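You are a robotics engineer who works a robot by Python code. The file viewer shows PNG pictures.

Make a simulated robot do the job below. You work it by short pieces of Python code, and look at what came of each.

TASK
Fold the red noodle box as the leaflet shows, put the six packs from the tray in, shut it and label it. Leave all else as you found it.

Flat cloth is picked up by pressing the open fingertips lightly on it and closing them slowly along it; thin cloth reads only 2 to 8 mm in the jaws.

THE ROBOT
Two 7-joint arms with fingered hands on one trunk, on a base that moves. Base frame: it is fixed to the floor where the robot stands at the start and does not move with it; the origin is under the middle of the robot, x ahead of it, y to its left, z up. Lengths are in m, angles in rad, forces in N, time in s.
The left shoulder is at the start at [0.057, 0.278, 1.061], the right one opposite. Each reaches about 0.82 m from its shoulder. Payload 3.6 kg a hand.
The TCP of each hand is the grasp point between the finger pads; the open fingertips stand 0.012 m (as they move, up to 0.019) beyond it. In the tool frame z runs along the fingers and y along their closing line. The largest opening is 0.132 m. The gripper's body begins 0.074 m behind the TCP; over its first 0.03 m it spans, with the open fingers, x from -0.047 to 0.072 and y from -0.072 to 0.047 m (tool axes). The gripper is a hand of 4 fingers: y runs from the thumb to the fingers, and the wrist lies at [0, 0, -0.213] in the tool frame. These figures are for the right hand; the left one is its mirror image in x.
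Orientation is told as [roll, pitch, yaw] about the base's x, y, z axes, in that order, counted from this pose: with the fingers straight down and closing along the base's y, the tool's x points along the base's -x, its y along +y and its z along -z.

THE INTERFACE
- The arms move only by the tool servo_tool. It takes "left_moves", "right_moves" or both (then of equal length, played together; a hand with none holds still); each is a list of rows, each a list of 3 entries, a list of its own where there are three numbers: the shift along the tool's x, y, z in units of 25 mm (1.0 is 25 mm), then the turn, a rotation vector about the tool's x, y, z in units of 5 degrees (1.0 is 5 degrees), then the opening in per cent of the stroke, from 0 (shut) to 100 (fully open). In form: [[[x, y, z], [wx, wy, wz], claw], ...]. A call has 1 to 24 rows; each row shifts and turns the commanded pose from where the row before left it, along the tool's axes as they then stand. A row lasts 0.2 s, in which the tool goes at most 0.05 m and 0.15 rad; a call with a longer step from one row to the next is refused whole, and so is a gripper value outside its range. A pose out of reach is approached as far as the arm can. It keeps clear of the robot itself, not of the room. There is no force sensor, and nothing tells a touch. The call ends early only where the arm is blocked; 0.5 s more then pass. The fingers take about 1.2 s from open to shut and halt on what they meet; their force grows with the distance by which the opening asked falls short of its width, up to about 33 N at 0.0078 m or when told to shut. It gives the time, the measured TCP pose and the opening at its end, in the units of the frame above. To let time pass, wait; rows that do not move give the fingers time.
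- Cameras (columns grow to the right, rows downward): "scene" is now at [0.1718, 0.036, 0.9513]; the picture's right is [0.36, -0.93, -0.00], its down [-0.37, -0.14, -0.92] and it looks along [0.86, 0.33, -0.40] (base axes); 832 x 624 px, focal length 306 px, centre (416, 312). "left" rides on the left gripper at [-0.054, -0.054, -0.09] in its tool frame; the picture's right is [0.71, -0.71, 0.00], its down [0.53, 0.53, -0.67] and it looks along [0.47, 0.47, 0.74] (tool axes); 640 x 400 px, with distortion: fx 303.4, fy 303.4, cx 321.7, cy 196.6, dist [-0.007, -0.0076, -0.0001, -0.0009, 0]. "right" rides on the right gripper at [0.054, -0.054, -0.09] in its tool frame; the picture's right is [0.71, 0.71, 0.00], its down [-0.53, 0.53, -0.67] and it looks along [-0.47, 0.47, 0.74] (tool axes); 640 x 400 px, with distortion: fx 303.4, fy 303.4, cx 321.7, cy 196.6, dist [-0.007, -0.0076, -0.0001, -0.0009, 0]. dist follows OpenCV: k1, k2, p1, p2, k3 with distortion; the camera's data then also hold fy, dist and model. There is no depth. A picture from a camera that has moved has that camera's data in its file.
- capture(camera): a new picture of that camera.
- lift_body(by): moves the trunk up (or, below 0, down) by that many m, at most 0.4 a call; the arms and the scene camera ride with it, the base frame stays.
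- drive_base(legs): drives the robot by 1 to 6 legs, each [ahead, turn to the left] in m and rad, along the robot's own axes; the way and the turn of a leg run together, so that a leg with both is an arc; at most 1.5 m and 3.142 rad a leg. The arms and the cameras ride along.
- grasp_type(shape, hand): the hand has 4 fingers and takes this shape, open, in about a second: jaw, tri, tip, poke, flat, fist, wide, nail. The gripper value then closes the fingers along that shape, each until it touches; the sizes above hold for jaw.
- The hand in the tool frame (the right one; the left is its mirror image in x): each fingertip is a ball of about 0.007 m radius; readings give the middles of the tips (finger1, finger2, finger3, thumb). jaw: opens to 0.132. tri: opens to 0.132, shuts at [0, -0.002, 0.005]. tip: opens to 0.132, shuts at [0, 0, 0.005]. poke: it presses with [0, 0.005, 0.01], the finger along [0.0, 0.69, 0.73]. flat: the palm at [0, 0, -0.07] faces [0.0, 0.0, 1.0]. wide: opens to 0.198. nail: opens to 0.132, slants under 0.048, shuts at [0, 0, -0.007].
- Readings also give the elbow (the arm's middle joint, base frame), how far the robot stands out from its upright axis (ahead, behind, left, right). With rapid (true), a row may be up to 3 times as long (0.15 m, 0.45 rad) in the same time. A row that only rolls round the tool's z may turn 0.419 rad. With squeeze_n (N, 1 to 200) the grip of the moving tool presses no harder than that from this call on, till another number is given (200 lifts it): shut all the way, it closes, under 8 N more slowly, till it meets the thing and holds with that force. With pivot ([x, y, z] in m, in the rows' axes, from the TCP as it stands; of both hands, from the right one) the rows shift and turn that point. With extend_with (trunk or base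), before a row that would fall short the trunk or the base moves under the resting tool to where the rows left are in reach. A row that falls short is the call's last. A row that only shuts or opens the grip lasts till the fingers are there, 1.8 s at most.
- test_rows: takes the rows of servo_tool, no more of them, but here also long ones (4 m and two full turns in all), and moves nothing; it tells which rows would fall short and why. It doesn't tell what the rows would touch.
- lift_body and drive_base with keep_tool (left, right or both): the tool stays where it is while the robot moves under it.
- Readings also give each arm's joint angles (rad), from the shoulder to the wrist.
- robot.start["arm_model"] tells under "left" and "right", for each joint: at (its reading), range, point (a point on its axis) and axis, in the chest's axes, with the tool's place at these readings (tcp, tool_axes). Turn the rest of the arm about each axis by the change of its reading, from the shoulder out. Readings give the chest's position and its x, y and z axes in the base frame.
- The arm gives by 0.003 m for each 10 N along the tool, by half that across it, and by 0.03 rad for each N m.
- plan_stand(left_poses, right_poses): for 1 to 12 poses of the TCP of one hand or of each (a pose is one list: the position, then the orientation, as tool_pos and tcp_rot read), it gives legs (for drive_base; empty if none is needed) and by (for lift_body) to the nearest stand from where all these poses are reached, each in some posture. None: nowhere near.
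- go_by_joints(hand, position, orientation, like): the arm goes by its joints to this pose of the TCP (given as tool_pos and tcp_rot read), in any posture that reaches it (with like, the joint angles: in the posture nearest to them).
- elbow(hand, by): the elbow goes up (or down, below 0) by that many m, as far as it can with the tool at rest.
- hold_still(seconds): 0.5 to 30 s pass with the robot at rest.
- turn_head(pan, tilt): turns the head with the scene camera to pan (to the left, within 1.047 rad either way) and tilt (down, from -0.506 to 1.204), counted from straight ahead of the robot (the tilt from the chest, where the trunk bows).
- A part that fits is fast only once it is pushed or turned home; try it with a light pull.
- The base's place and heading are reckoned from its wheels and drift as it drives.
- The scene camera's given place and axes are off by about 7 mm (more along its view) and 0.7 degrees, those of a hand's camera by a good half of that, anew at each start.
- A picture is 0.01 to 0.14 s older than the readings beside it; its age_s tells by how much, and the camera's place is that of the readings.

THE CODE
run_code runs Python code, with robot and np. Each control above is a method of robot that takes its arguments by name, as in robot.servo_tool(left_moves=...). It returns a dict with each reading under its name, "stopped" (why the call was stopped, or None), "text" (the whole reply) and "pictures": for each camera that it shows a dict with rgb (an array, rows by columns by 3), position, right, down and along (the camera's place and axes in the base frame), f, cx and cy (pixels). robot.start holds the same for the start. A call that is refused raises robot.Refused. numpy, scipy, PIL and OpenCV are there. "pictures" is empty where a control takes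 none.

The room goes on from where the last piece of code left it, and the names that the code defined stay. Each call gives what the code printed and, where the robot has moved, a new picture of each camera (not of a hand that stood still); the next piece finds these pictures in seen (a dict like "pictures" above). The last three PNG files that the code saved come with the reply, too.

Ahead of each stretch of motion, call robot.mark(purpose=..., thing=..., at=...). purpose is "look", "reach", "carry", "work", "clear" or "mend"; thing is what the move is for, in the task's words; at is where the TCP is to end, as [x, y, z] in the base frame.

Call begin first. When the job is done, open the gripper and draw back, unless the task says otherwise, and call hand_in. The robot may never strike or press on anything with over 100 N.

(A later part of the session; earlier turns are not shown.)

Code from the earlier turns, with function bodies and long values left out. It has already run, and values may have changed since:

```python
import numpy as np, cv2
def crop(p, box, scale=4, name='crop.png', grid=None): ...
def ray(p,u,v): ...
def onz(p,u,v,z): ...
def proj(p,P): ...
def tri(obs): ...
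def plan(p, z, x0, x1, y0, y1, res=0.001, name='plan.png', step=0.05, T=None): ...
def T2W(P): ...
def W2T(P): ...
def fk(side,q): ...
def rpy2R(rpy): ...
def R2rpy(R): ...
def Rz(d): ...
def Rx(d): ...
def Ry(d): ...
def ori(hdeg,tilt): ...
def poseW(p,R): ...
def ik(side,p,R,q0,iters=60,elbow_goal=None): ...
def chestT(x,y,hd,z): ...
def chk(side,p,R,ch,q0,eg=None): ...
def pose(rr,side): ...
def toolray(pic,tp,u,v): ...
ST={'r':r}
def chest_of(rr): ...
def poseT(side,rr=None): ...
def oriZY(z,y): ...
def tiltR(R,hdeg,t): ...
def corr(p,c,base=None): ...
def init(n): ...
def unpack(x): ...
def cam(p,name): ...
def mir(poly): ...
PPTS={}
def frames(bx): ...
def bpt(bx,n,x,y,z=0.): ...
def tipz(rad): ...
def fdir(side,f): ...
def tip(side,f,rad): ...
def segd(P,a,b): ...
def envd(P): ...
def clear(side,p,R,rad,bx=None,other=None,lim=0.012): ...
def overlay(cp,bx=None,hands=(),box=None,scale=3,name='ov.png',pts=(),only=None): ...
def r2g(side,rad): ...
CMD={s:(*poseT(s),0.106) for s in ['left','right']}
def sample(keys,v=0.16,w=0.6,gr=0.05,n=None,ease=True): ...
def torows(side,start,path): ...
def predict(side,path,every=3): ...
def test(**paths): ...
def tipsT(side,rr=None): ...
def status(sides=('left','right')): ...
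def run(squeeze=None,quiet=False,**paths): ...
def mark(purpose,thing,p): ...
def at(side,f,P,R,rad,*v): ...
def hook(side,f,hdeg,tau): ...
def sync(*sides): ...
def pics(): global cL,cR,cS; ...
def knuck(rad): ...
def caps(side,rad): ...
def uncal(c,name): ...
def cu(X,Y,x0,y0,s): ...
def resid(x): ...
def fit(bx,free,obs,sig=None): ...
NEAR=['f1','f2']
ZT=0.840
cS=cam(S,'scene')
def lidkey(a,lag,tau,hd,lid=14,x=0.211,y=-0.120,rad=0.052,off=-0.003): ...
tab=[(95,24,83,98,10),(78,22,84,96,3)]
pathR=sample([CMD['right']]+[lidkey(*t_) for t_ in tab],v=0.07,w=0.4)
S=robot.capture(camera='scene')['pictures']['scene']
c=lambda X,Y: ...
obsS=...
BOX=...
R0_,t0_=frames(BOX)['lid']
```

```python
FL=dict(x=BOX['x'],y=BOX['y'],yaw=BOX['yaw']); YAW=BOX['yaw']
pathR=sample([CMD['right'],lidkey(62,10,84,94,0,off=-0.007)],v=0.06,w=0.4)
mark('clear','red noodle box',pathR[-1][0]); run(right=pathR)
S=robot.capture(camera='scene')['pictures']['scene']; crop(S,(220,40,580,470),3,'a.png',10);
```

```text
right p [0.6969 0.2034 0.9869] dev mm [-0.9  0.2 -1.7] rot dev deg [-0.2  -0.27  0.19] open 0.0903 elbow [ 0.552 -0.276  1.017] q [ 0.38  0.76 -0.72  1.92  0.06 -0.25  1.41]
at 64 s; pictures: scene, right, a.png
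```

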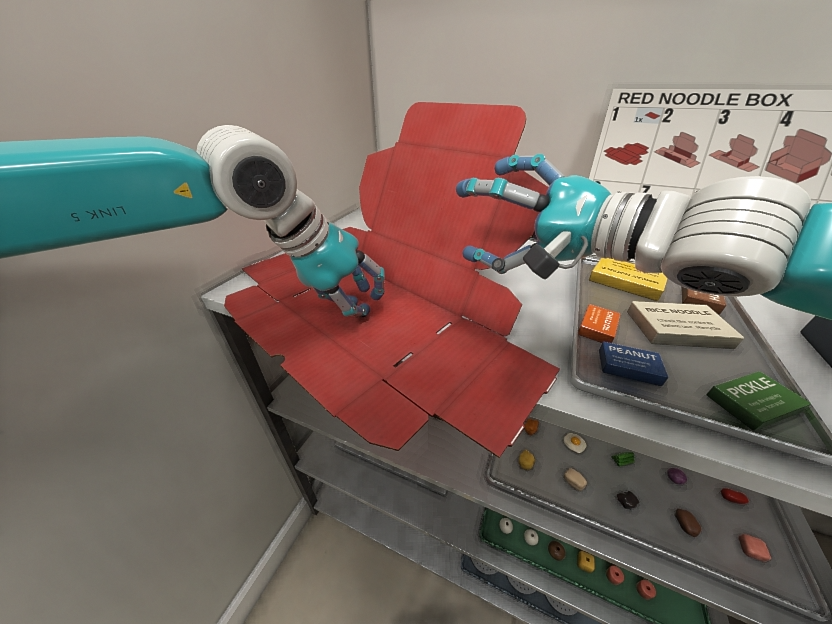

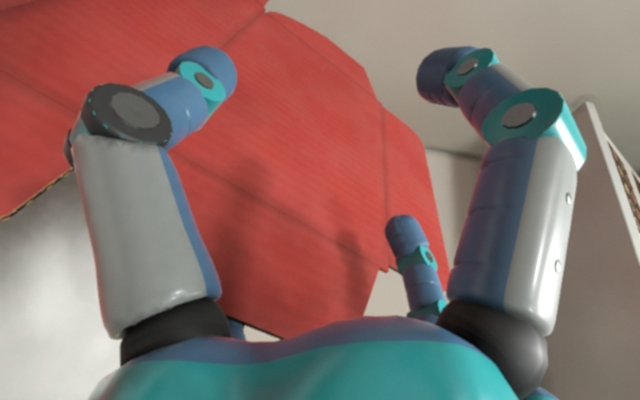

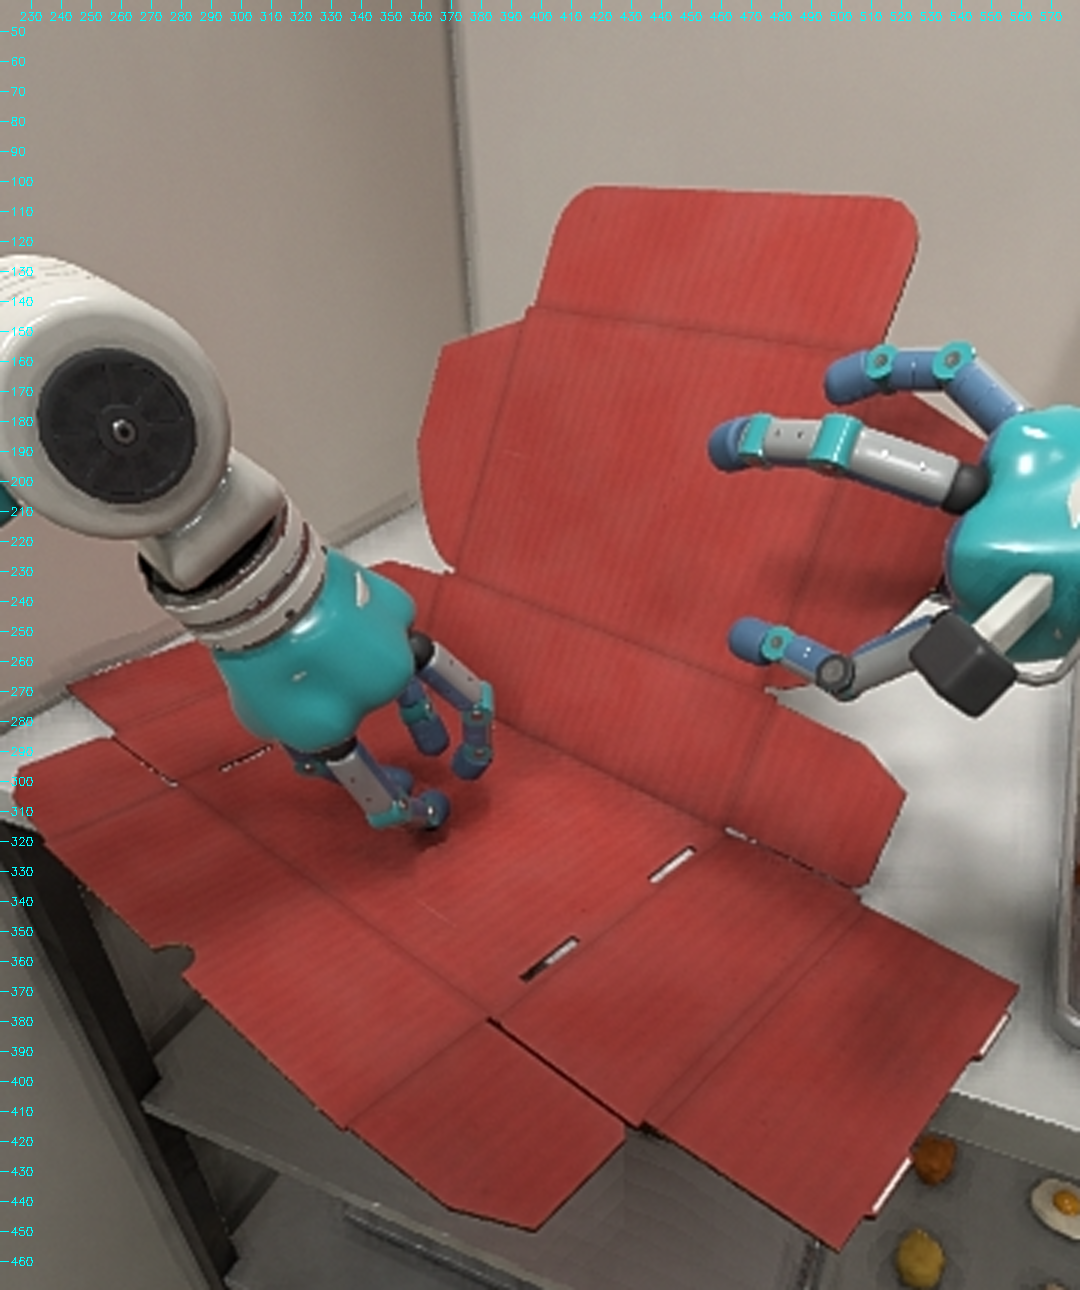

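```python
pics(); c=lambda X,Y:cu(X,Y,220,40,3)
obsS=dict(lTL=c(526,307),DLf=c(443,346),DLf2=c(417,448),VL=c(454,572),V=c(765,689),RBe=c(907,794),RBe2=c(866,744),bBR=c(724,828),sRb=c(673,865),RFe=c(539,1228),bFR=c(490,1019),nR=c(183,973),LWf=c(66,687),sRf=c(549,958),RWf=c(838,1250),RWb=c(1019,987),bFL=c(177,786))
BOX=fit(dict(BOX,back=60,lid=0,dR=0,pitch=0,roll=0),['x','y','yaw','dz','back','lid','dR','dL'],[(cS,obsS),(cR,dict(lTL=(382,102),DLf=(365,69),VL=(264,12),Df2=(222,317),lTR=(388,272)))])
R0_,t0_=frames(BOX)['lid']; print('tip in lid',R0_.T@(tipsT('right')[2]-t0_), 'f2',R0_.T@(tipsT('right')[1]-t0_),ST['r']['right_fingertips'])
crop(cR,(180,180,460,380),5,'a.png',20);
```

```text
{'x': 0.6353, 'y': 0.3494, 'yaw': -17.8956, 'dz': 0.0007, 'pitch': 0, 'roll': 0, 'back': 59.8806, 'lid': 3.1857, 'dL': 0.0433, 'ebR': -0.3747, 'dR': -2.7898} res [ 0.2 -1.1  0.4 -0.5  0.9 -1.5  0.  -0.2  0.4  0.3  0.2 -1.  -0.  -0.6  1.4  0.8  0.1 -0.6 -1.2  1.1  0.1 -0.   0.3  1.9  0.   0.9  0.8  0.3  0.1 -0.2  0.2
 -0.7 -0.4 -0.2  0.5  1.5 -0.6 -1.   0.8  0.3 -1.  -2.6  0.1  0.1]
tip in lid [ 0.2084 -0.1203 -0.0059] f2 [ 0.2694 -0.1118  0.0356] [[0.0513, -0.0004, 0.0047], [0.0003, 0.0525, 0.0045], [-0.0521, -0.0001, 0.0052], [-0.0003, -0.052, 0.005]]
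at 64 s; pictures: a.png
```

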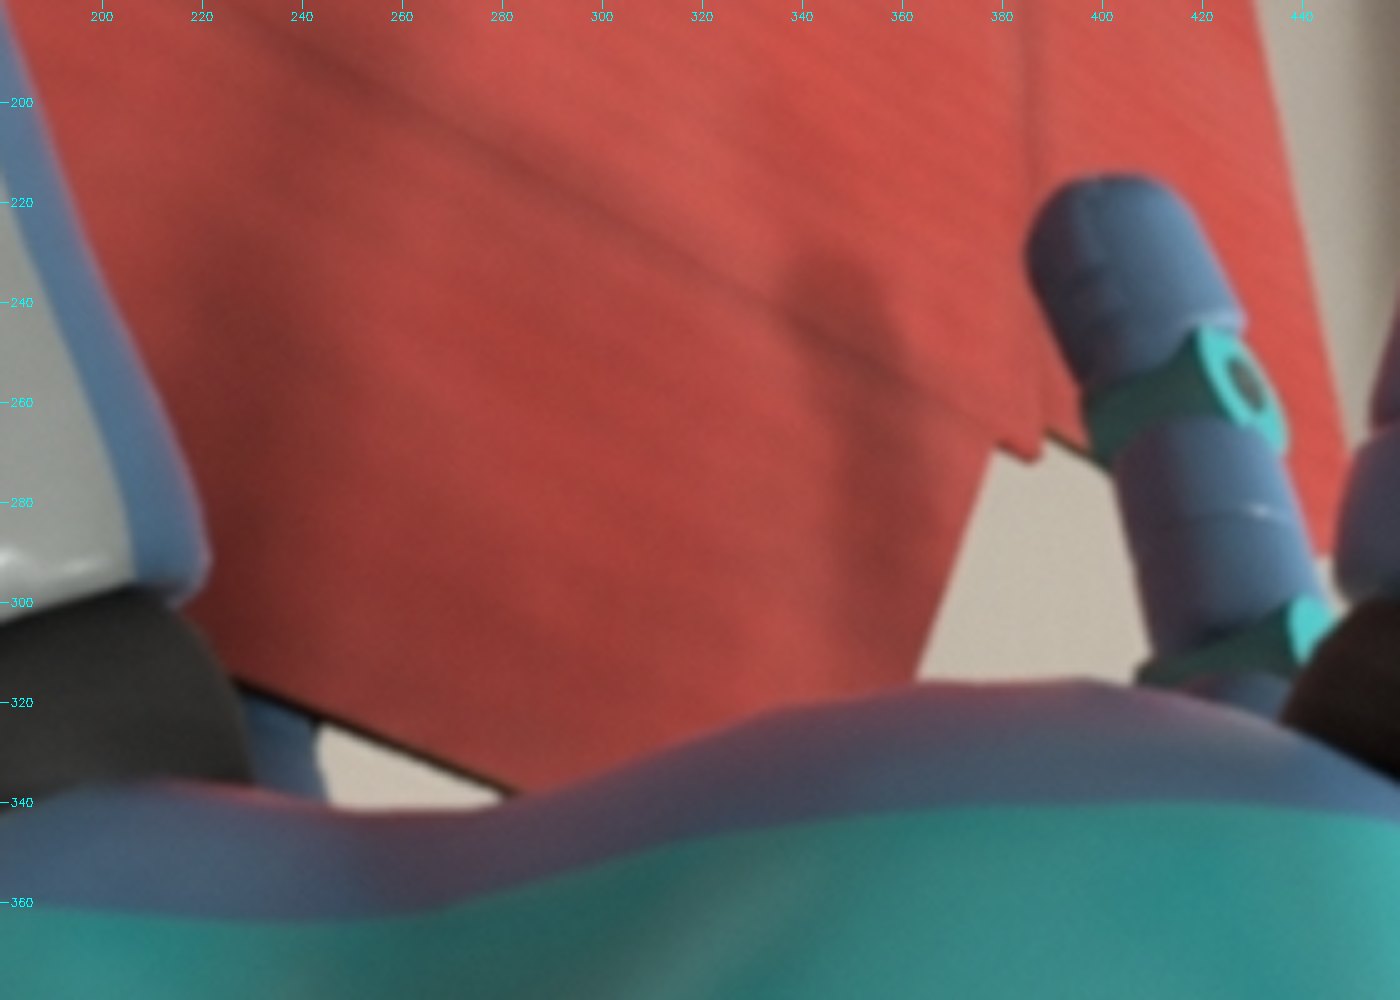

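```python
pathR=sample([CMD['right'],lidkey(48,10,82,91,2,off=-0.007),lidkey(34,12,80,89,2,off=-0.007)],v=0.06,w=0.4)
mark('clear','red noodle box',pathR[-1][0]); run(right=pathR)
S=robot.capture(camera='scene')['pictures']['scene']; crop(S,(330,95,580,385),4,'a.png',10);
```

```text
right p [0.7599 0.1864 0.9597] dev mm [-1.  -0.1 -0.3] rot dev deg [-0.01 -0.21 -0.06] open 0.0902 elbow [ 0.566 -0.272  1.023] q [ 0.41  0.77 -0.7   1.71  0.36 -0.12  1.64]
at 66 s; pictures: scene, right, a.png
```

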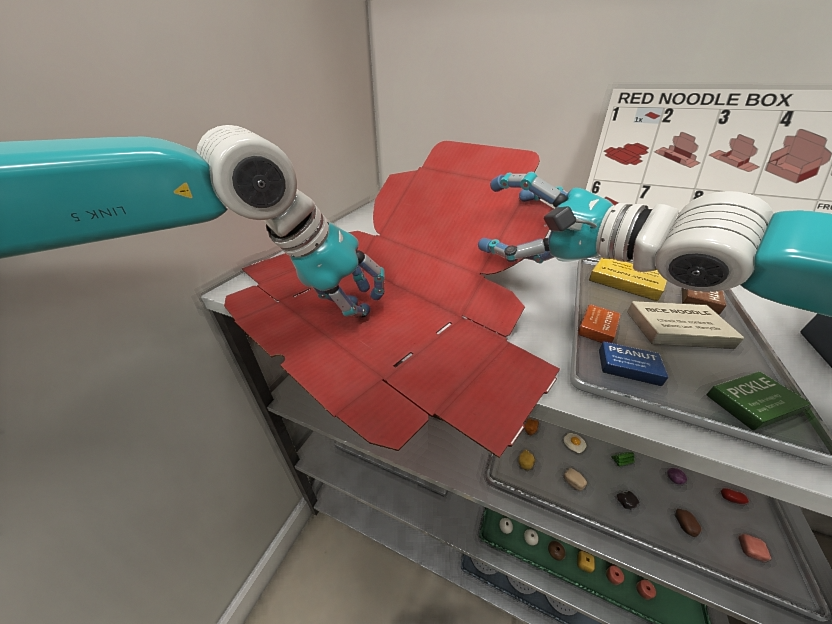

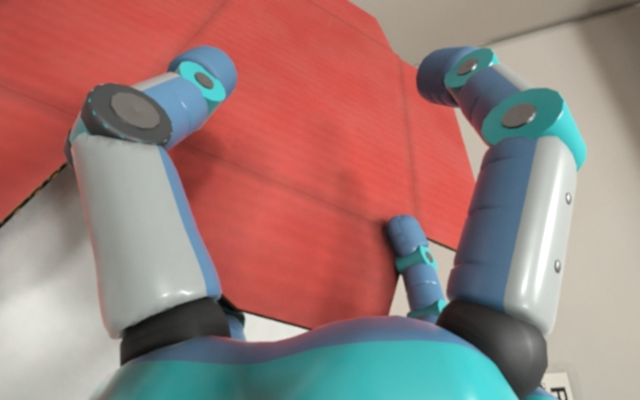

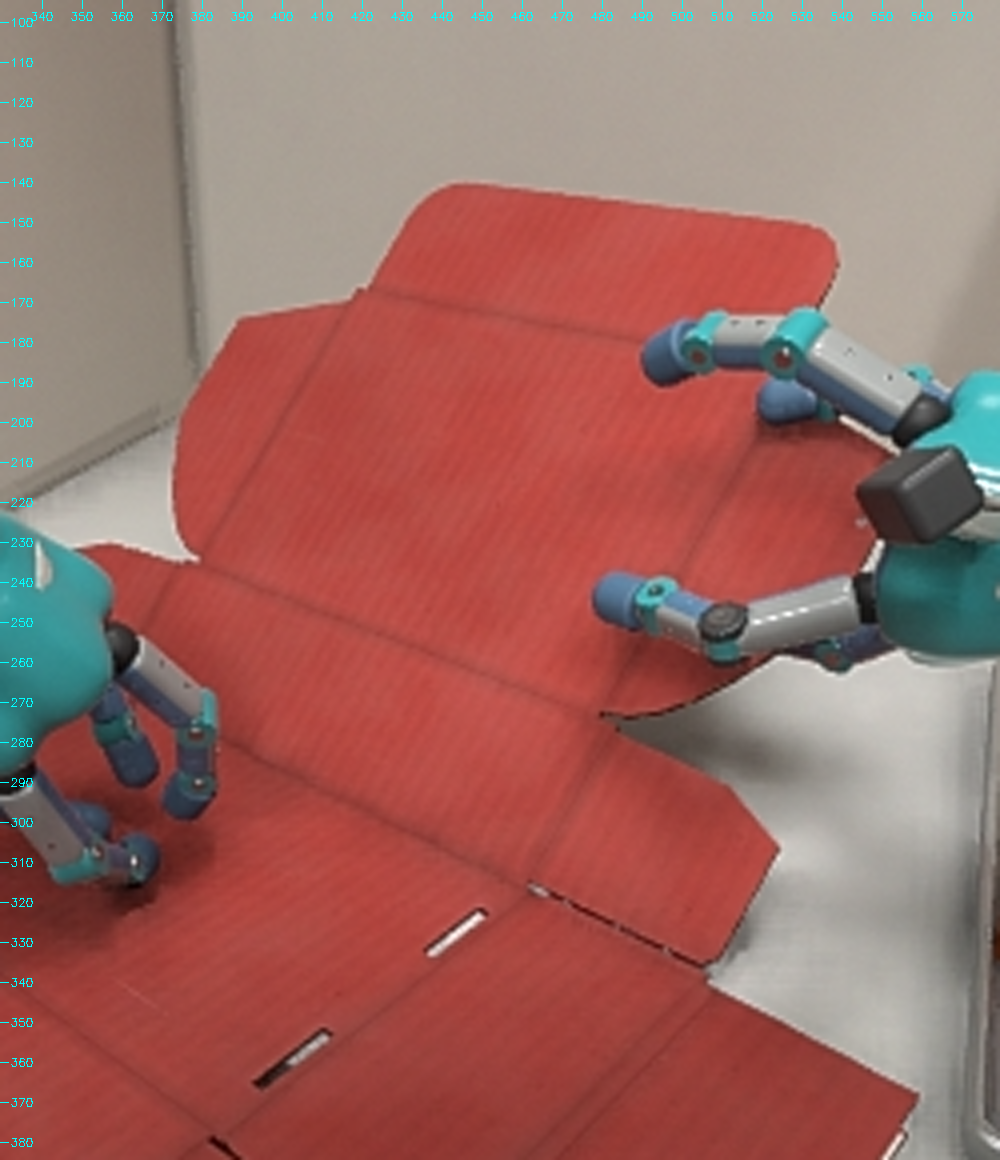

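```python
pics(); c=lambda X,Y:cu(X,Y,330,95,4)
obsS=dict(lTL=c(358,289),DLf=c(238,319),VL=c(201,561),V=c(599,714),RBe=c(780,849),RBe2=c(728,785),bBR=c(526,884),sRb=c(457,931),sRf=c(293,1058),bFR=c(211,1139),RWb=c(919,1096),LBe2=c(110,542))
BOX=fit(dict(BOX,back=40,lid=0,dR=0,dL=0,dz=0.0008),['back','lid','dR','x','y'],[(cS,obsS),(cR,dict(lTL=(397,57),DLf=(377,19),Df2=(222,297)))])
R0_,t0_=frames(BOX)['lid']; print('tip in lid',R0_.T@(tipsT('right')[2]-t0_), 'f2',R0_.T@(tipsT('right')[1]-t0_),ST['r']['right_fingertips'])
overlay(cR,BOX,[],None,2,'b.png',only=['lid','dR','ebR','tuck','dL'])
```

```text
{'x': 0.6339, 'y': 0.3505, 'yaw': -17.8956, 'dz': 0.0008, 'pitch': 0, 'roll': 0, 'back': 40.4069, 'lid': 0.9377, 'dL': 0, 'ebR': -0.3747, 'dR': 4.8385} res [-0.2  0.3  0.7  0.5 -1.8  0.3  0.3  1.2 -0.7 -0.8 -0.4  0.1  0.2  1.1 -0.9  0.3 -0.8  0.6 -0.8  0.4 -1.  -0.2  0.5  0.2  1.6 -0.3 -1.7  0.1 20.9  1.4]
tip in lid [ 0.2094 -0.121  -0.0213] f2 [ 0.2749 -0.114   0.0117] [[0.0513, -0.0004, 0.0047], [0.0003, 0.0525, 0.0045], [-0.0512, -0.0002, 0.0054], [-0.0003, -0.052, 0.005]]
at 66 s; pictures: b.png
```

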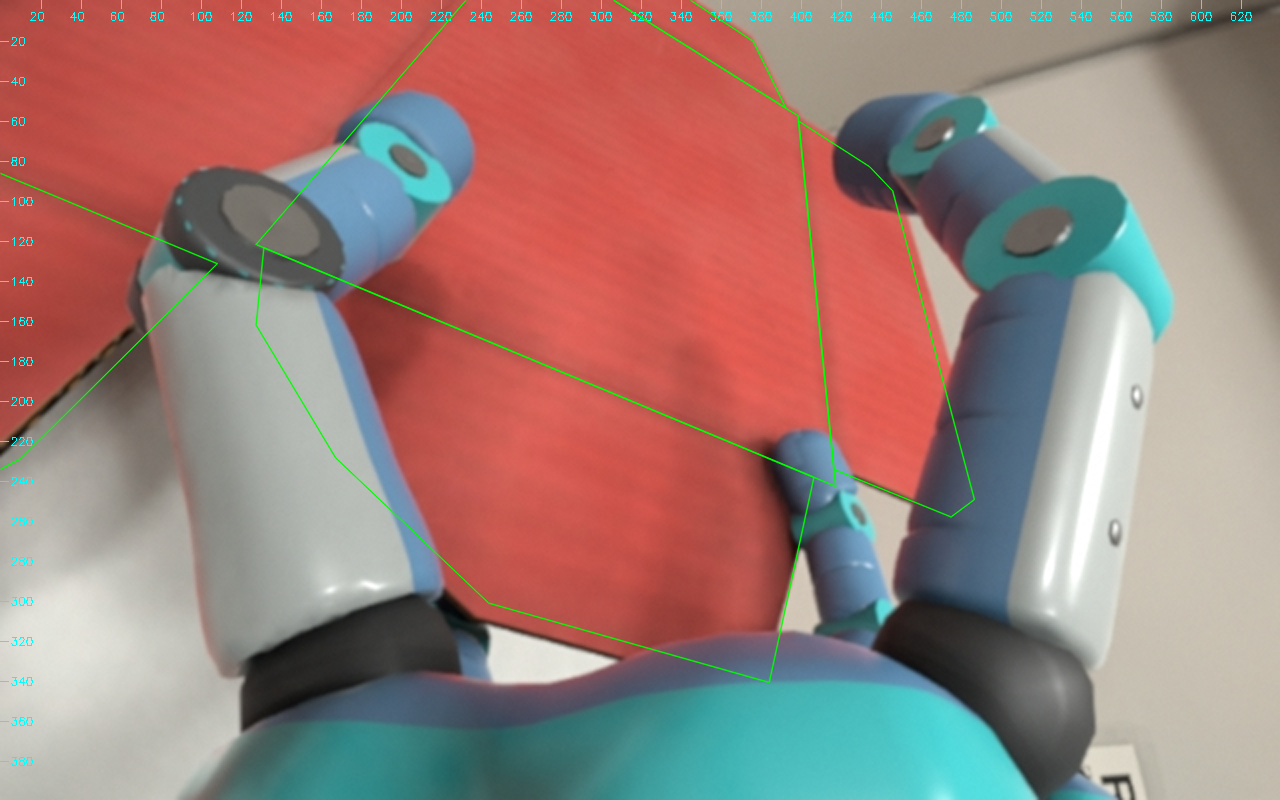

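```python
print(clear('right',*poseT('right'),0.052,dict(BOX,dR=0)))
old=cS
pathR=sample([CMD['right'],lidkey(38,0,81,90,2,off=-0.007)],v=0.06,w=0.4)
mark('work','red noodle box',pathR[-1][0]); run(right=pathR)
S=robot.capture(camera='scene')['pictures']['scene']; crop(S,(330,95,580,385),4,'a.png',10);
```

```text
f2t/dR:2 f2t/lid:3 f2m/dR:3 f3p/dR:7 f2p/dR:11
right p [0.7432 0.191  0.9593] dev mm [-0.5 -0.2 -0.9] rot dev deg [ 0.02 -0.15  0.21] open 0.0902 elbow [ 0.545 -0.27   1.008] q [ 0.36  0.71 -0.66  1.76  0.17 -0.14  1.48]
at 67 s; pictures: scene, right, a.png
```

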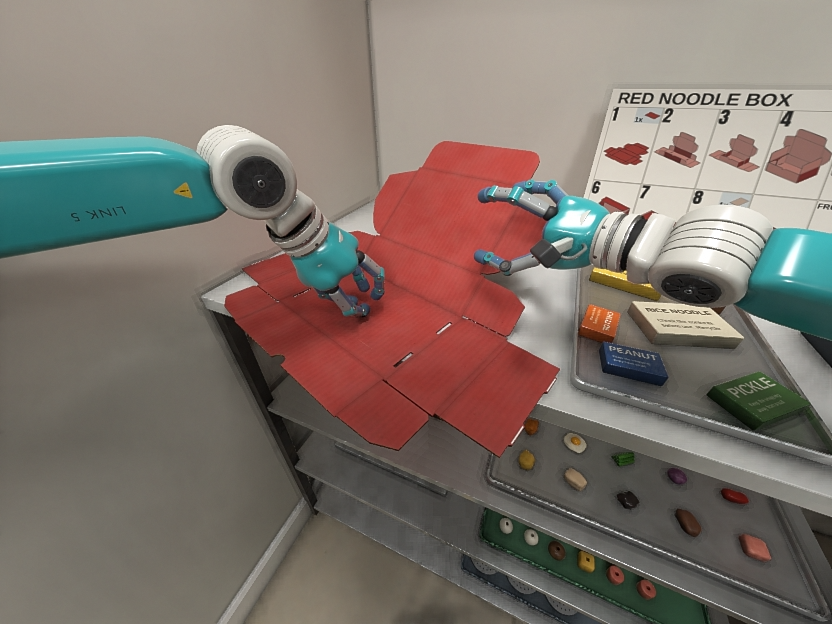

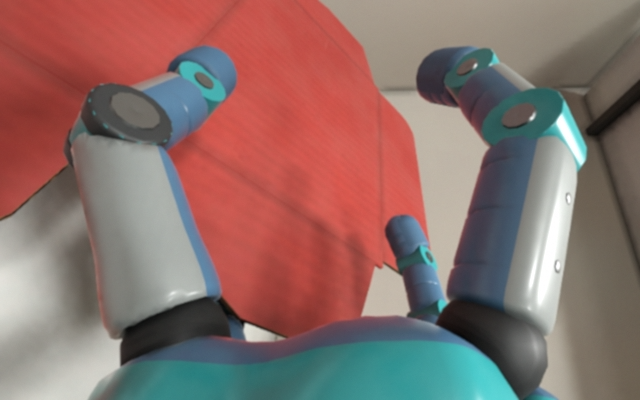

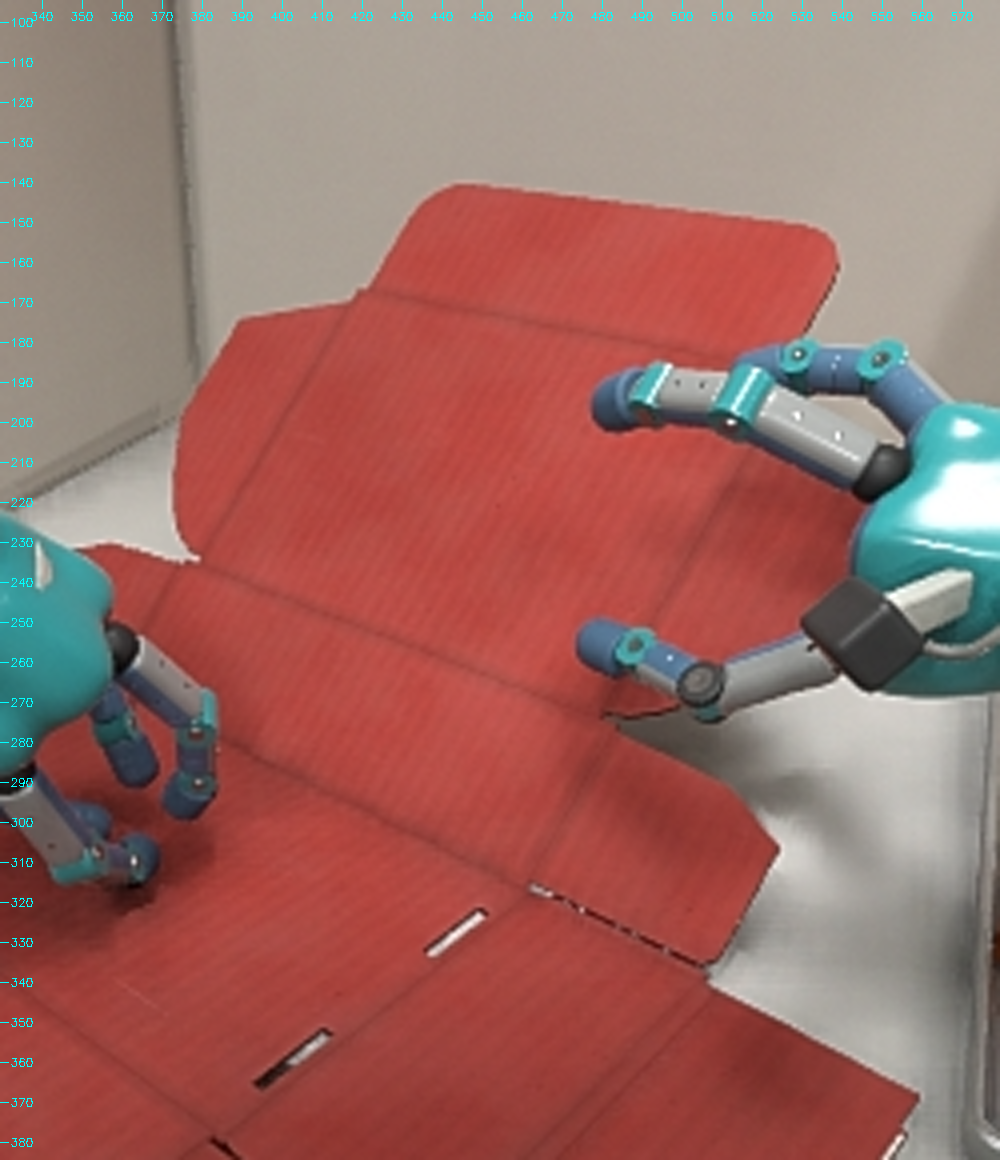

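```python
BOX=dict(x=0.635,y=0.3497,yaw=-17.9,back=40.5,lid=1); FL=dict(x=0.635,y=0.3497,yaw=-17.9); YAW=-17.9
def mind(side,p,R,rad,bx,panels):
    F=frames(bx); best=1
    P=np.vstack([PPTS[n]@F[n][0].T+F[n][1] for n in panels]); P=P[np.linalg.norm(P-p,axis=1)<0.2]
    if len(P)==0: return 0.1
    for nm,a,b,rr in caps(side,rad): best=min(best,segd(P,p+R@a,p+R@b).min()-rr-0.001)
    return best
def touch(side,R,rad,bx,panel,x,y,panels=None,gap=0.0,sgn=-1,f=None):
    "TCP (or fingertip f) over panel point (x,y), moved along the panel's normal until the hand just touches"
    Rn,tn=frames(bx)[panel]; n=Rn[:,2]*sgn; p=Rn@[x,y,0]+tn+n*0.06
    if f is not None: p=p-R@np.mean([tip(side,k,rad) for k in (f if isinstance(f,list) else [f])],0)
    for i in range(14):
        d=mind(side,p,R,rad,bx,panels or [panel])-gap
        if abs(d)<2e-4: break
        p=p-n*min(d,0.03)
    return (p,R,rad)
def chest_moved(dist,dz=0):
    c_,C=chest_of(ST['r']); h=C[:,0].copy(); h[2]=0; return c_+dist*h/np.linalg.norm(h)+[0,0,dz],C
ch=chest_moved(-0.07)
# back, lid flex, heading, tau, x, y
TAB=[(41,1,72,84,0.235,-0.135),(60,3,80,84,0.232,-0.13),(80,5,95,82,0.225,-0.12),(100,7,110,76,0.215,-0.105),(120,8,115,65,0.205,-0.095),(138,8,112,52,0.198,-0.09),(155,6,102,42,0.19,-0.082),(170,4,92,36,0.187,-0.078)]
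RL55=tiltR(ori(225+YAW,0),-8,55); PH=bpt(FL,'base',-0.048,0.03)
hold=touch('left',RL55,0.018,FL,'base',-0.048,0.03,sgn=1,f=NEAR)
q=np.array(ST['r']['right_joint angles']); KEYS=[]
for a,fl,hd,tau,x,y in TAB:
    bx=dict(FL,back=a,lid=fl,dR=3); k=touch('right',hook('right','f3',hd,tau),0.014,bx,'lid',x,y,['lid','dR']); KEYS.append(k)
    q,e,el,d=chk('right',k[0],k[1],ch,q)
    print(a,k[0].round(3),'wrist',(k[0]-0.213*k[1][:,2]).round(3),q.round(2),round(e,4),round(d,3),el.round(2),'|',clear('right',*k,bx,('left',*hold)),'| L:',clear('left',*hold,{k_:v for k_,v in bx.items()},lim=0.0))
q=np.array(ST['r']['left_joint angles'])
for k in [hold,at('left',NEAR,[0.52,0.39,0.86],RL55,0.018),at('left',NEAR,[0.45,0.39,0.865],tiltR(ori(225+YAW,0),-8,35),0.018),at('left',NEAR,[0.40,0.39,0.87],tiltR(ori(225+YAW,0),-8,20),0.018)]:
    q,e,el,d=chk('left',k[0],k[1],ch,q); print('L',k[0].round(3),q.round(2),round(e,4),round(d,3),el.round(3),[clear('left',*k,dict(FL,back=a,lid=5),lim=0.005) for a in (140,155,172)])
```

```text
41 [0.806 0.153 0.915] wrist [ 0.74  -0.049  0.938] [ 0.85  0.74 -1.27  0.96  0.63  0.53  2.18] 0.0 0.559 [ 0.57 -0.23  1.09] | f1p/dR:0 f1m/dR:1 thp/dR:3 thm/dR:4 palm/packs:8 | L: 
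60 [0.774 0.168 0.959] wrist [ 0.737 -0.04   0.981] [ 0.94  0.84 -1.35  1.14  0.58  0.53  2.27] 0.0 0.536 [ 0.58 -0.24  1.12] | thp/dR:0 thm/dR:1 tht/dR:11 | L: 
80 [0.722 0.196 0.985] wrist [ 0.74  -0.015  1.015] [ 1.11  0.85 -1.54  1.18  0.47  0.67  2.45] 0.0 0.532 [ 0.6  -0.22  1.16] | thp/dR:0 thm/dR:1 tht/dR:4 | L: 
100 [0.668 0.229 0.983] wrist [0.738 0.035 1.034] [ 1.26  0.75 -1.71  1.11  0.33  0.8   2.6 ] 0.0 0.541 [ 0.6  -0.17  1.18] | tht/dR:0 thm/dR:1 tht/lid:2 thp/dR:6 f3t/lid:10 f3t/dR:10 | L: 
120 [0.627 0.252 0.961] wrist [0.709 0.077 1.051] [ 1.39  0.68 -1.85  1.18  0.24  0.69  2.71] 0.0 0.532 [ 0.6  -0.14  1.21] | tht/lid:0 tht/dR:0 thm/dR:2 f3t/lid:4 thm/lid:6 f3t/dR:7 f3m/lid:8 | L: 
138 [0.6   0.266 0.933] wrist [0.663 0.111 1.064] [ 1.53  0.61 -2.02  1.31  0.2   0.44  2.88] 0.0 0.512 [ 0.6  -0.11  1.24] | f3t/lid:0 tht/lid:0 tht/dR:2 f3t/dR:3 f3m/dR:4 f3m/lid:4 thm/dR:5 | L: 
155 [0.59  0.278 0.905] wrist [0.619 0.139 1.063] [ 1.67  0.47 -2.22  1.38  0.4   0.19  2.97] 0.0002 0.501 [ 0.58 -0.06  1.27] | f3t/lid:0 tht/lid:3 f3t/dR:3 f3m/lid:3 f3m/dR:4 thm/lid:10 tht/dR:11 | L: palm/lid:-24 palm/tuck:-24 wrist/tuck:-23 f3m/lid:-9 tht/lid:-8 f3t/lid:-7 wrist/lid:-5
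170 [0.582 0.285 0.879] wrist [0.586 0.16  1.051] [ 1.74  0.33 -2.32  1.38  0.68  0.05  2.97] 0.0002 0.5 [ 0.55 -0.02  1.28] | f3t/lid:0 f3m/lid:3 f3t/dR:3 f3m/dR:4 tht/lid:6 f2t/lid:9 | L: f1m/lid:-8 f1p/lid:-8 f2p/lid:-8 f1t/lid:-7 f2t/lid:-4 f2m/lid:-3
L [0.601 0.39  0.868] [ 0.73  0.5  -0.94  1.38 -2.56  0.55  0.98] 0.0001 0.499 [0.151 0.485 1.035] ['f2t/base:0 f2m/base:1 f2t/table:2 f2m/table:2 f2m/front:4', 'palm/lid:-27 palm/tuck:-27 wrist/tuck:-26 f3m/lid:-9 tht/lid:-9 cam/tuck:-7 cam/lid:-7', 'f2t/lid:-9 f2m/lid:-9 f2p/lid:-8 f1t/lid:-7 f1m/lid:-6 f1p/lid:-1 f2t/base:0']
L [0.523 0.387 0.873] [ 0.54  0.65 -0.87  1.73 -2.69  0.65  1.06] 0.0 0.434 [0.077 0.506 1.019] ['', 'palm/tuck:-18 thp/tuck:-10 thm/tuck:-8 thp/lid:-7 thm/lid:-7 f3p/tuck:-7 f3p/lid:-4', 'f2t/lid:-9 f2m/tuck:-9 f2m/lid:-8 f2p/tuck:-8 f1t/lid:-6 f1t/tuck:-5 f1m/lid:-5']
L [0.457 0.387 0.876] [ 0.63  0.78 -0.93  1.93 -2.45  1.06  1.1 ] 0.0 0.391 [0.079 0.536 1.056] ['', 'thp/tuck:-3 f3p/tuck:-1 thm/tuck:4', 'f2t/tuck:-7 f1t/tuck:-4 f2m/tuck:-3 f1m/tuck:2']
L [0.41  0.386 0.879] [ 0.71  0.81 -0.96  1.99 -2.27  1.32  1.12] 0.0001 0.377 [0.09  0.547 1.077] ['', '', '']
at 67 s; pictures: none, as the robot has not moved
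```

```python
def hookr(side,f,hd,tau,roll): return hook(side,f,hd,tau)@Rz(roll)
for rl in (45,-45): print(rl,hookr('right','f3',72,84,rl)@np.array([.054,-.054,-.09]))
ROLL=-45 if (hookr('right','f3',72,84,-45)@np.array([.054,-.054,-.09]))[2]<(hookr('right','f3',72,84,45)@np.array([.054,-.054,-.09]))[2] else 45
print('roll',ROLL)
sync('right'); p,R,g=CMD['right']; yB=Rz(YAW)@[0,1,0.]
k0=touch('right',hookr('right','f3',72,84,ROLL),0.014,BOX,'lid',0.238,-0.146,['lid','dR'],gap=0.004); print(k0[0],clear('right',*k0,BOX))
kR=[CMD['right'],(p-0.058*yB+[0,0,-0.002],R,g,0.08),(k0[0]-0.05*yB+[0,0,0.004],k0[1],0.014,0.08)]
pathR=sample(kR); 
for i in range(0,len(pathR)): print(i,clear('right',*pathR[i],BOX))
p,R,g=CMD['left']; pathL=sample([CMD['left'],(p+[0,0,0.016],R,g,0.04)])
t=test(right=pathR); print(t)
```

```text
45 [-0.0252 -0.0775  0.0854]
-45 [-0.1003 -0.0615  0.0094]
roll -45
[0.8138 0.1385 0.9055] palm/packs:4 f1p/dR:4 f1m/dR:5 wristb/packs:5 f3p/packs:9 wrist/packs:10
0 f3t/dR:1 f3m/dR:4 f3p/dR:7
1 f3t/dR:0 f3m/dR:5
2 f3t/dR:1
3 f3t/dR:7
4 
5 
6 
7 
8 
9 f3p/packs:6 f3m/packs:7 thp/packs:11
10 f3p/packs:1 f3m/packs:2 thp/packs:5 palm/packs:8 wristb/packs:9 thm/packs:9
every row is in reach
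right fingertips at the last pose, as now bent (base frame): [[0.772, -0.063, 0.945], [0.835, -0.1, 0.946], [0.83, -0.107, 0.874], [0.768, -0.069, 0.873]]
at 67 s; pictures: scene
```

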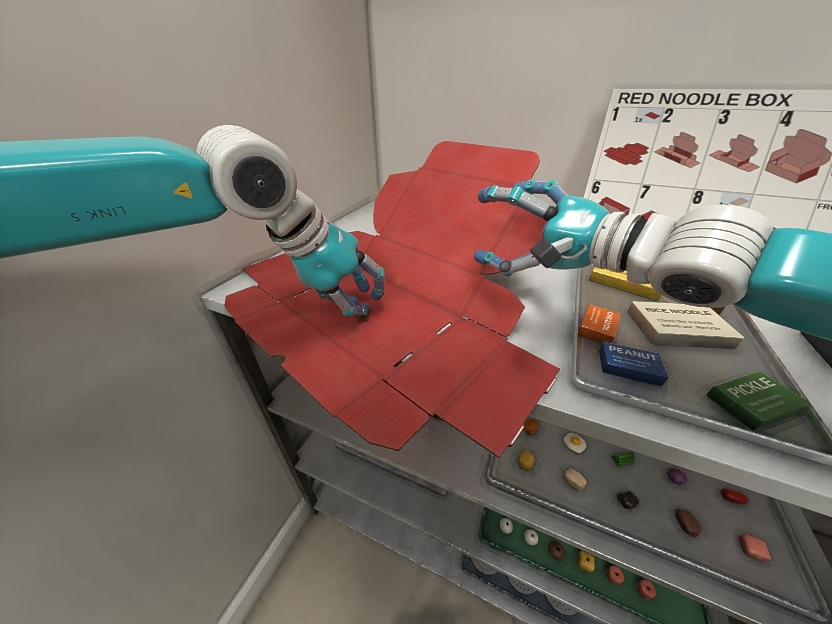

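```python
Rp0=hookr('right','f3',72,82,0)
Ppre=bpt(BOX,'lid',0.238,-0.192,-0.022); print(Ppre)
p,R,g=CMD['right']
kR=[CMD['right'],(p-0.058*yB+[0,0,-0.003],R,g,0.08),(Ppre-0.008*yB,Rp0,0.014,0.08)]
pathR=sample(kR)
for i in range(0,len(pathR)): print(i,clear('right',*pathR[i],BOX))
t=test(right=pathR); print(t)
if 'every row is in reach' in t:
    mark('clear','red noodle box',pathR[-1][0]); run(left=pathL,right=pathR)
    rr=robot.drive_base(legs=[[-0.085,0]],keep_tool='both'); ST['r']=rr; print(rr['stopped'],rr['robot x, y, heading']); status()
```

```text
[0.7785 0.1016 0.9306]
0 f3t/dR:1 f3m/dR:4 f3p/dR:7
1 f3t/dR:1 f3m/dR:5
2 f3t/dR:1
3 f3t/dR:7
4 
5 
6 
7 
8 
9 
10 f3p/packs:12
every row is in reach
right fingertips at the last pose, as now bent (base frame): [[0.783, -0.07, 0.981], [0.824, -0.103, 0.931], [0.776, -0.083, 0.88], [0.735, -0.05, 0.931]]
left p [0.637  0.3576 0.8733] dev mm [ 0.2 -0.3 -0.9] rot dev deg [-0.19  0.08  0.42] open 0.0228 elbow [0.272 0.509 1.075] q [ 0.94  0.43 -1.01  1.4  -2.21  1.05  0.94]
right p [0.7771 0.0936 0.9308] dev mm [ 1.  -0.3  0.2] rot dev deg [-0.04 -0.28 -0.36] open 0.0121 elbow [ 0.574 -0.329  1.082] q [ 0.41  1.05 -0.89  1.63  0.55  0.28  2.03]
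None [0.1126, -0.0028, 0.294]
left p [0.6367 0.3579 0.8733] dev mm [-0.1  0.1 -0.9] rot dev deg [-0.19  0.08  0.42] open 0.0228 elbow [0.254 0.418 1.106] q [ 1.1   0.25 -0.95  0.83 -2.    0.95  0.56]
right p [0.7764 0.0933 0.9302] dev mm [ 0.4 -0.7 -0.4] rot dev deg [-0.04 -0.28 -0.36] open 0.0138 elbow [ 0.544 -0.304  1.096] q [ 0.71  0.94 -1.12  1.26  0.52  0.41  2.21]
at 73 s; pictures: scene, right, left
```

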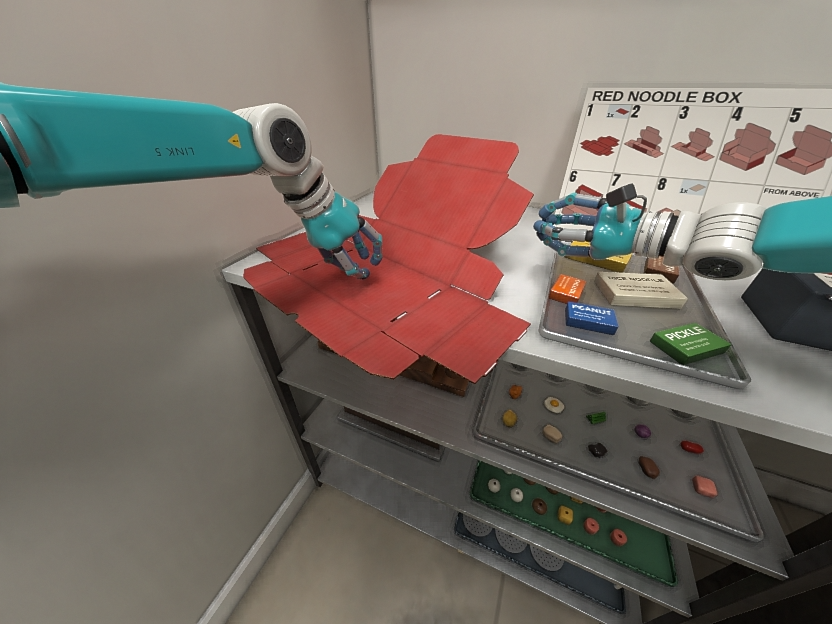

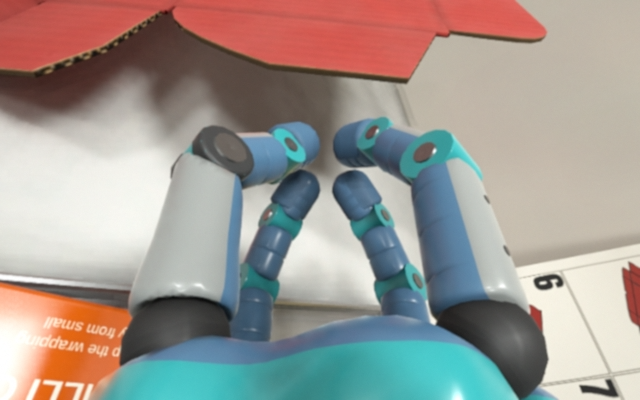

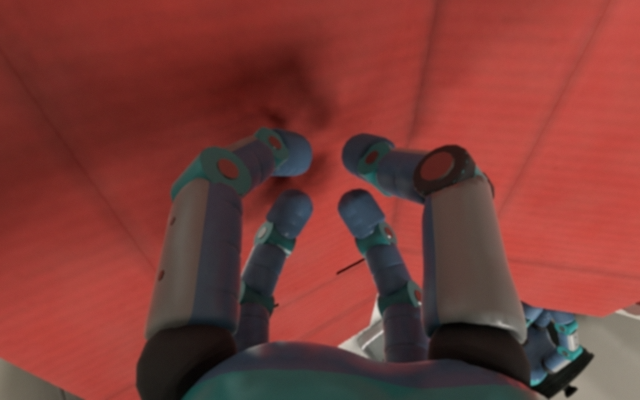

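```python
pics(); crop(cS,(210,120,560,400),4,'a.png',10); print(proj(cS,[[0.5593,0.6077,ZT]]))
```

```text
[[221.0994 270.2197]]
at 73 s; pictures: a.png
```

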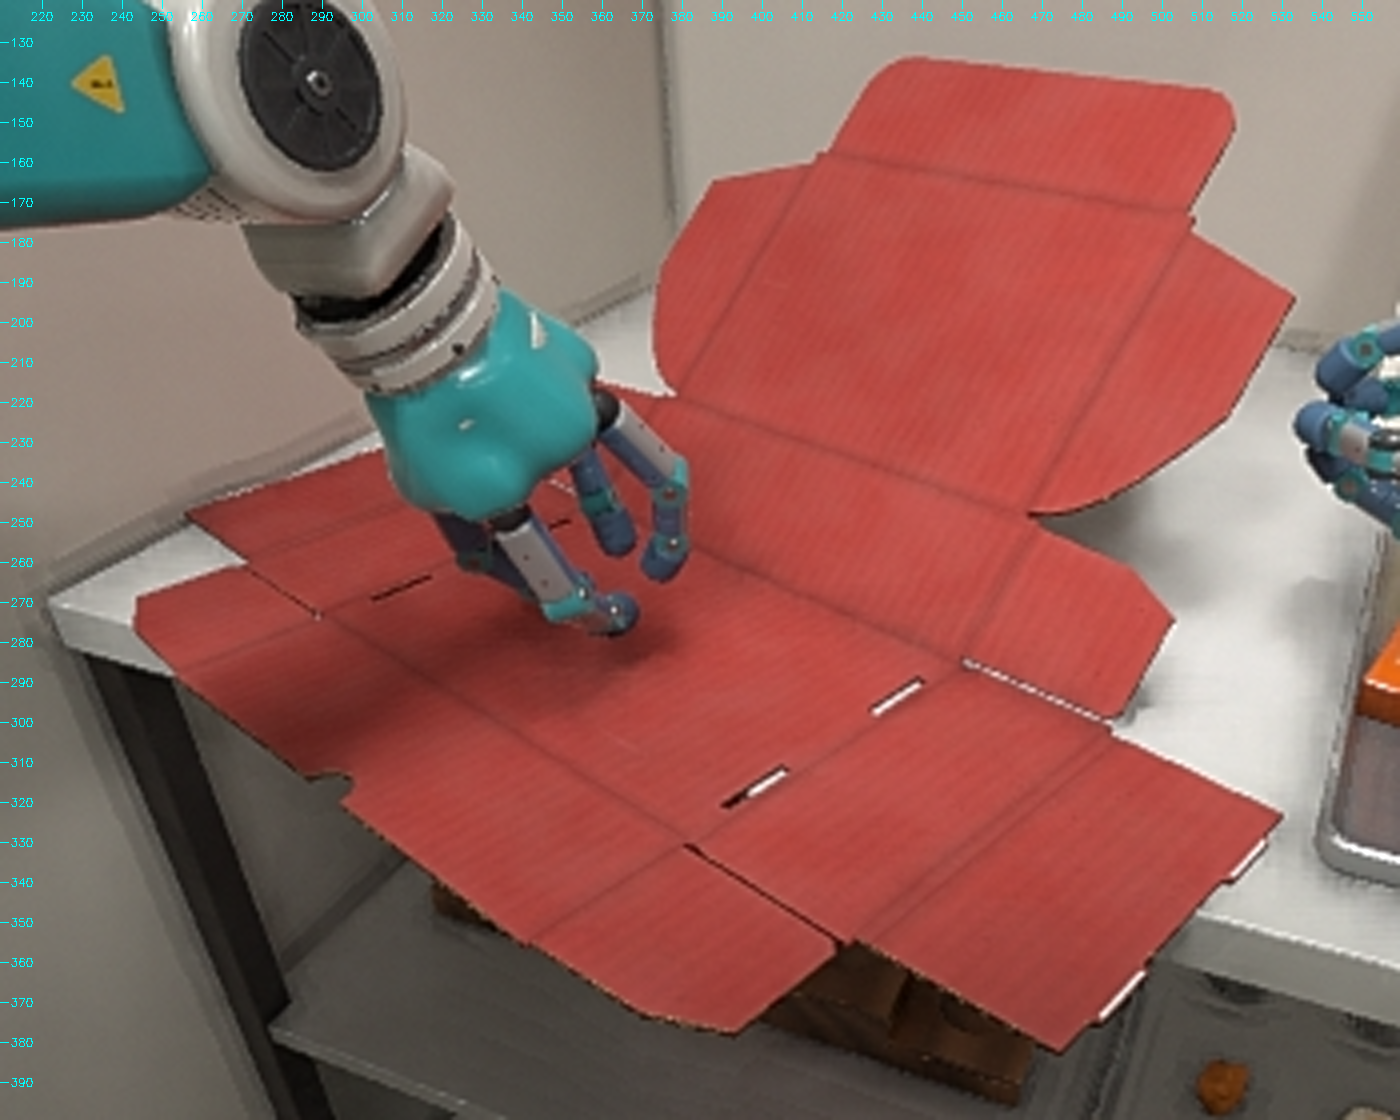

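```python
c=lambda X,Y:cu(X,Y,210,120,4); print('table corner',c(45,598))
obsS=dict(LWf=c(184,513),LFe=c(138,599),nR=c(340,803),RFe2=c(640,1012),RFe=c(736,1030),RWf=c(1062,1050),RWb=c(1285,816),sRf=c(756,787),sRb=c(898,696),bFR=c(684,845),bFL=c(321,617),bBR=c(961,661),RBe=c(1177,620),RBe2=c(1134,574),Df=c(1297,298),Df2=c(1229,417),DLf=c(713,181),VL=c(678,397),V=c(1027,513),lTR=c(1196,217),lTL=c(818,152))
BOX=fit(BOX,['x','y','yaw','dz','pitch','back','lid','dR'],[(cS,obsS),(cR,dict(Df=(407,80),Df2=(273,66),RBe2=(35,73)))])
FL=dict(x=BOX['x'],y=BOX['y'],yaw=BOX['yaw']); YAW=BOX['yaw']; yB=Rz(YAW)@[0,1,0.]; xB=Rz(YAW)@[1,0,0.]
sync()
RL55=tiltR(ori(225+YAW,0),-14,53)
hold=touch('left',RL55,0.018,FL,'base',-0.048,0.025,sgn=1,f=NEAR); print(hold[0],clear('left',*hold,FL))
TAB=[(47,1,72,82,0,0.236,-0.146),(62,3,78,82,-10,0.232,-0.14),(80,5,92,81,-25,0.225,-0.125),(100,7,106,76,-35,0.215,-0.108),(120,8,112,65,-35,0.205,-0.095),(135,8,110,54,-35,0.198,-0.09),(155,6,100,44,-40,0.19,-0.082),(170,4,90,38,-45,0.187,-0.078)]
ch=chest_of(ST['r']); q=np.array(ST['r']['right_joint angles']); KEYS=[]
for a,fl,hd,tau,rl,x,y in TAB:
    bx=dict(FL,back=a,lid=fl,dR=3); k=touch('right',hookr('right','f3',hd,tau,rl),0.014,bx,'lid',x,y,['lid','dR']); KEYS.append(k)
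    q,e,el,d=chk('right',k[0],k[1],ch,q)
    print(a,k[0].round(3),'wrist',(k[0]-0.213*k[1][:,2]).round(3),q.round(2),round(e,4),round(d,3),el.round(2),'|',clear('right',*k,bx,('left',*hold)),'| L:',clear('left',*hold,bx,lim=-0.001)[:50])
pathR=sample([CMD['right']]+KEYS[:6],v=0.08,w=0.45); print(len(pathR),test(right=pathR))
pathL=sample([CMD['left'],(hold[0]+[0,0,0.012],hold[1],0.018,0.08),(hold[0]-[0,0,0.002],hold[1],0.018,0.025)]); predict('left',pathL); print(test(left=pathL))
```

```text
table corner (220.75, 269.0)
{'x': 0.6351, 'y': 0.3484, 'yaw': -17.918, 'back': 39.9997, 'lid': 3.6028, 'dz': 0.0009, 'pitch': 1.0177, 'dR': 2.933} res [ -0.2   0.4  -0.8   0.2  -0.   -0.3   0.1   0.2  -0.4   0.6  -0.1   0.2  -0.2   0.2   0.2   0.    0.4   0.2   0.8  -0.6  -0.2  -0.9   0.9   1.1   0.    0.2
   0.5  -0.3  -1.1  -0.4  -1.2   0.7   1.    0.5  -0.1   0.6   0.9   2.2   0.4   0.3   0.6   0.2   1.1  -0.4  -3.8   0.9  76.  -16.7]
[0.6004 0.3852 0.8654] f2t/base:0 f2m/base:1 f2t/table:2 f1t/base:2 f2m/table:2 f1m/base:3 f1t/table:4
47 [0.79  0.145 0.935] wrist [ 0.725 -0.056  0.965] [ 0.83  0.81 -1.18  1.11  0.5   0.41  2.27] 0.0001 0.541 [ 0.56 -0.25  1.1 ] | thm/dR:0 f1p/dR:0 f1m/dR:0 thp/dR:3 tht/dR:7 f1t/dR:9 | L: 
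62 [0.761 0.161 0.965] wrist [ 0.717 -0.046  0.995] [ 0.88  0.87 -1.21  1.24  0.42  0.39  2.19] 0.0001 0.523 [ 0.56 -0.26  1.11] | thm/dR:0 thp/dR:3 f1p/dR:5 tht/dR:6 f1m/dR:6 f1t/dR:12 | L: 
80 [0.715 0.191 0.986] wrist [ 0.722 -0.019  1.019] [ 1.01  0.86 -1.35  1.22  0.25  0.55  2.14] 0.0002 0.525 [ 0.58 -0.24  1.14] | thm/dR:0 thp/dR:0 tht/dR:2 f1t/dR:8 f1m/dR:9 f1p/dR:9 | L: 
100 [0.667 0.225 0.983] wrist [0.724 0.026 1.034] [ 1.15  0.77 -1.49  1.14  0.1   0.71  2.13] 0.0002 0.537 [ 0.59 -0.2   1.16] | tht/dR:0 thm/dR:1 tht/lid:2 thp/dR:5 f1t/dR:7 f1t/lid:7 f1m/dR:11 | L: 
120 [0.629 0.251 0.962] wrist [0.701 0.072 1.052] [ 1.3   0.7  -1.67  1.16 -0.    0.64  2.27] 0.0 0.534 [ 0.59 -0.16  1.19] | tht/lid:0 tht/dR:0 thm/dR:1 thm/lid:6 f1t/lid:9 thp/dR:9 f3t/lid:11 | L: 
135 [0.607 0.263 0.94 ] wrist [0.666 0.101 1.065] [ 1.44  0.65 -1.85  1.26 -0.06  0.45  2.45] 0.0 0.519 [ 0.59 -0.13  1.22] | tht/lid:0 tht/dR:0 thm/dR:2 thm/lid:4 f3t/lid:8 f1t/lid:10 | L: 
155 [0.59  0.277 0.905] wrist [0.616 0.131 1.058] [ 1.58  0.52 -2.08  1.35 -0.06  0.18  2.65] 0.0 0.505 [ 0.57 -0.08  1.25] | tht/lid:0 tht/dR:2 thm/dR:2 thm/lid:2 f3t/lid:5 f1t/lid:11 f3m/lid:12 | L: palm/tuck:-23 palm/lid:-23 wrist/tuck:-21 cam/lid:
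170 [0.582 0.284 0.878] wrist [0.582 0.152 1.046] [ 1.68  0.36 -2.26  1.35  0.01  0.02  2.81] 0.0 0.505 [ 0.55 -0.04  1.26] | tht/lid:0 f3t/lid:2 thm/lid:4 tht/dR:4 thm/dR:4 f3m/lid:8 f1t/lid:12 | L: f2p/lid:-9 f1p/lid:-8 f1m/lid:-7 f2m/lid:-4 f1t/li
21 every row is in reach
right fingertips at the last pose, as now bent (base frame): [[0.642, 0.131, 0.945], [0.661, 0.132, 0.943], [0.658, 0.12, 0.928], [0.639, 0.119, 0.93]]
l 0 [0.629 0.364 0.875] [ 1.05  0.31 -0.95  0.95 -2.04  0.91  0.61] err 0.0000 d 0.560 [0.24 0.44 1.1 ]
l 3 [0.601 0.385 0.877] [ 0.81  0.49 -0.91  1.3  -2.25  0.61  0.75] err 0.0000 d 0.513 [0.16 0.48 1.05]
l 6 [0.6   0.385 0.867] [ 0.78  0.48 -0.91  1.28 -2.26  0.54  0.74] err 0.0001 d 0.517 [0.15 0.48 1.04]
l 7 [0.6   0.385 0.863] [ 0.78  0.47 -0.91  1.27 -2.26  0.54  0.73] err 0.0001 d 0.518 [0.15 0.47 1.04]
every row is in reach
left fingertips at the last pose, as now bent (base frame): [[0.675, 0.256, 0.85], [0.663, 0.233, 0.849], [0.676, 0.226, 0.868], [0.688, 0.247, 0.87]]
at 73 s; pictures: scene
```

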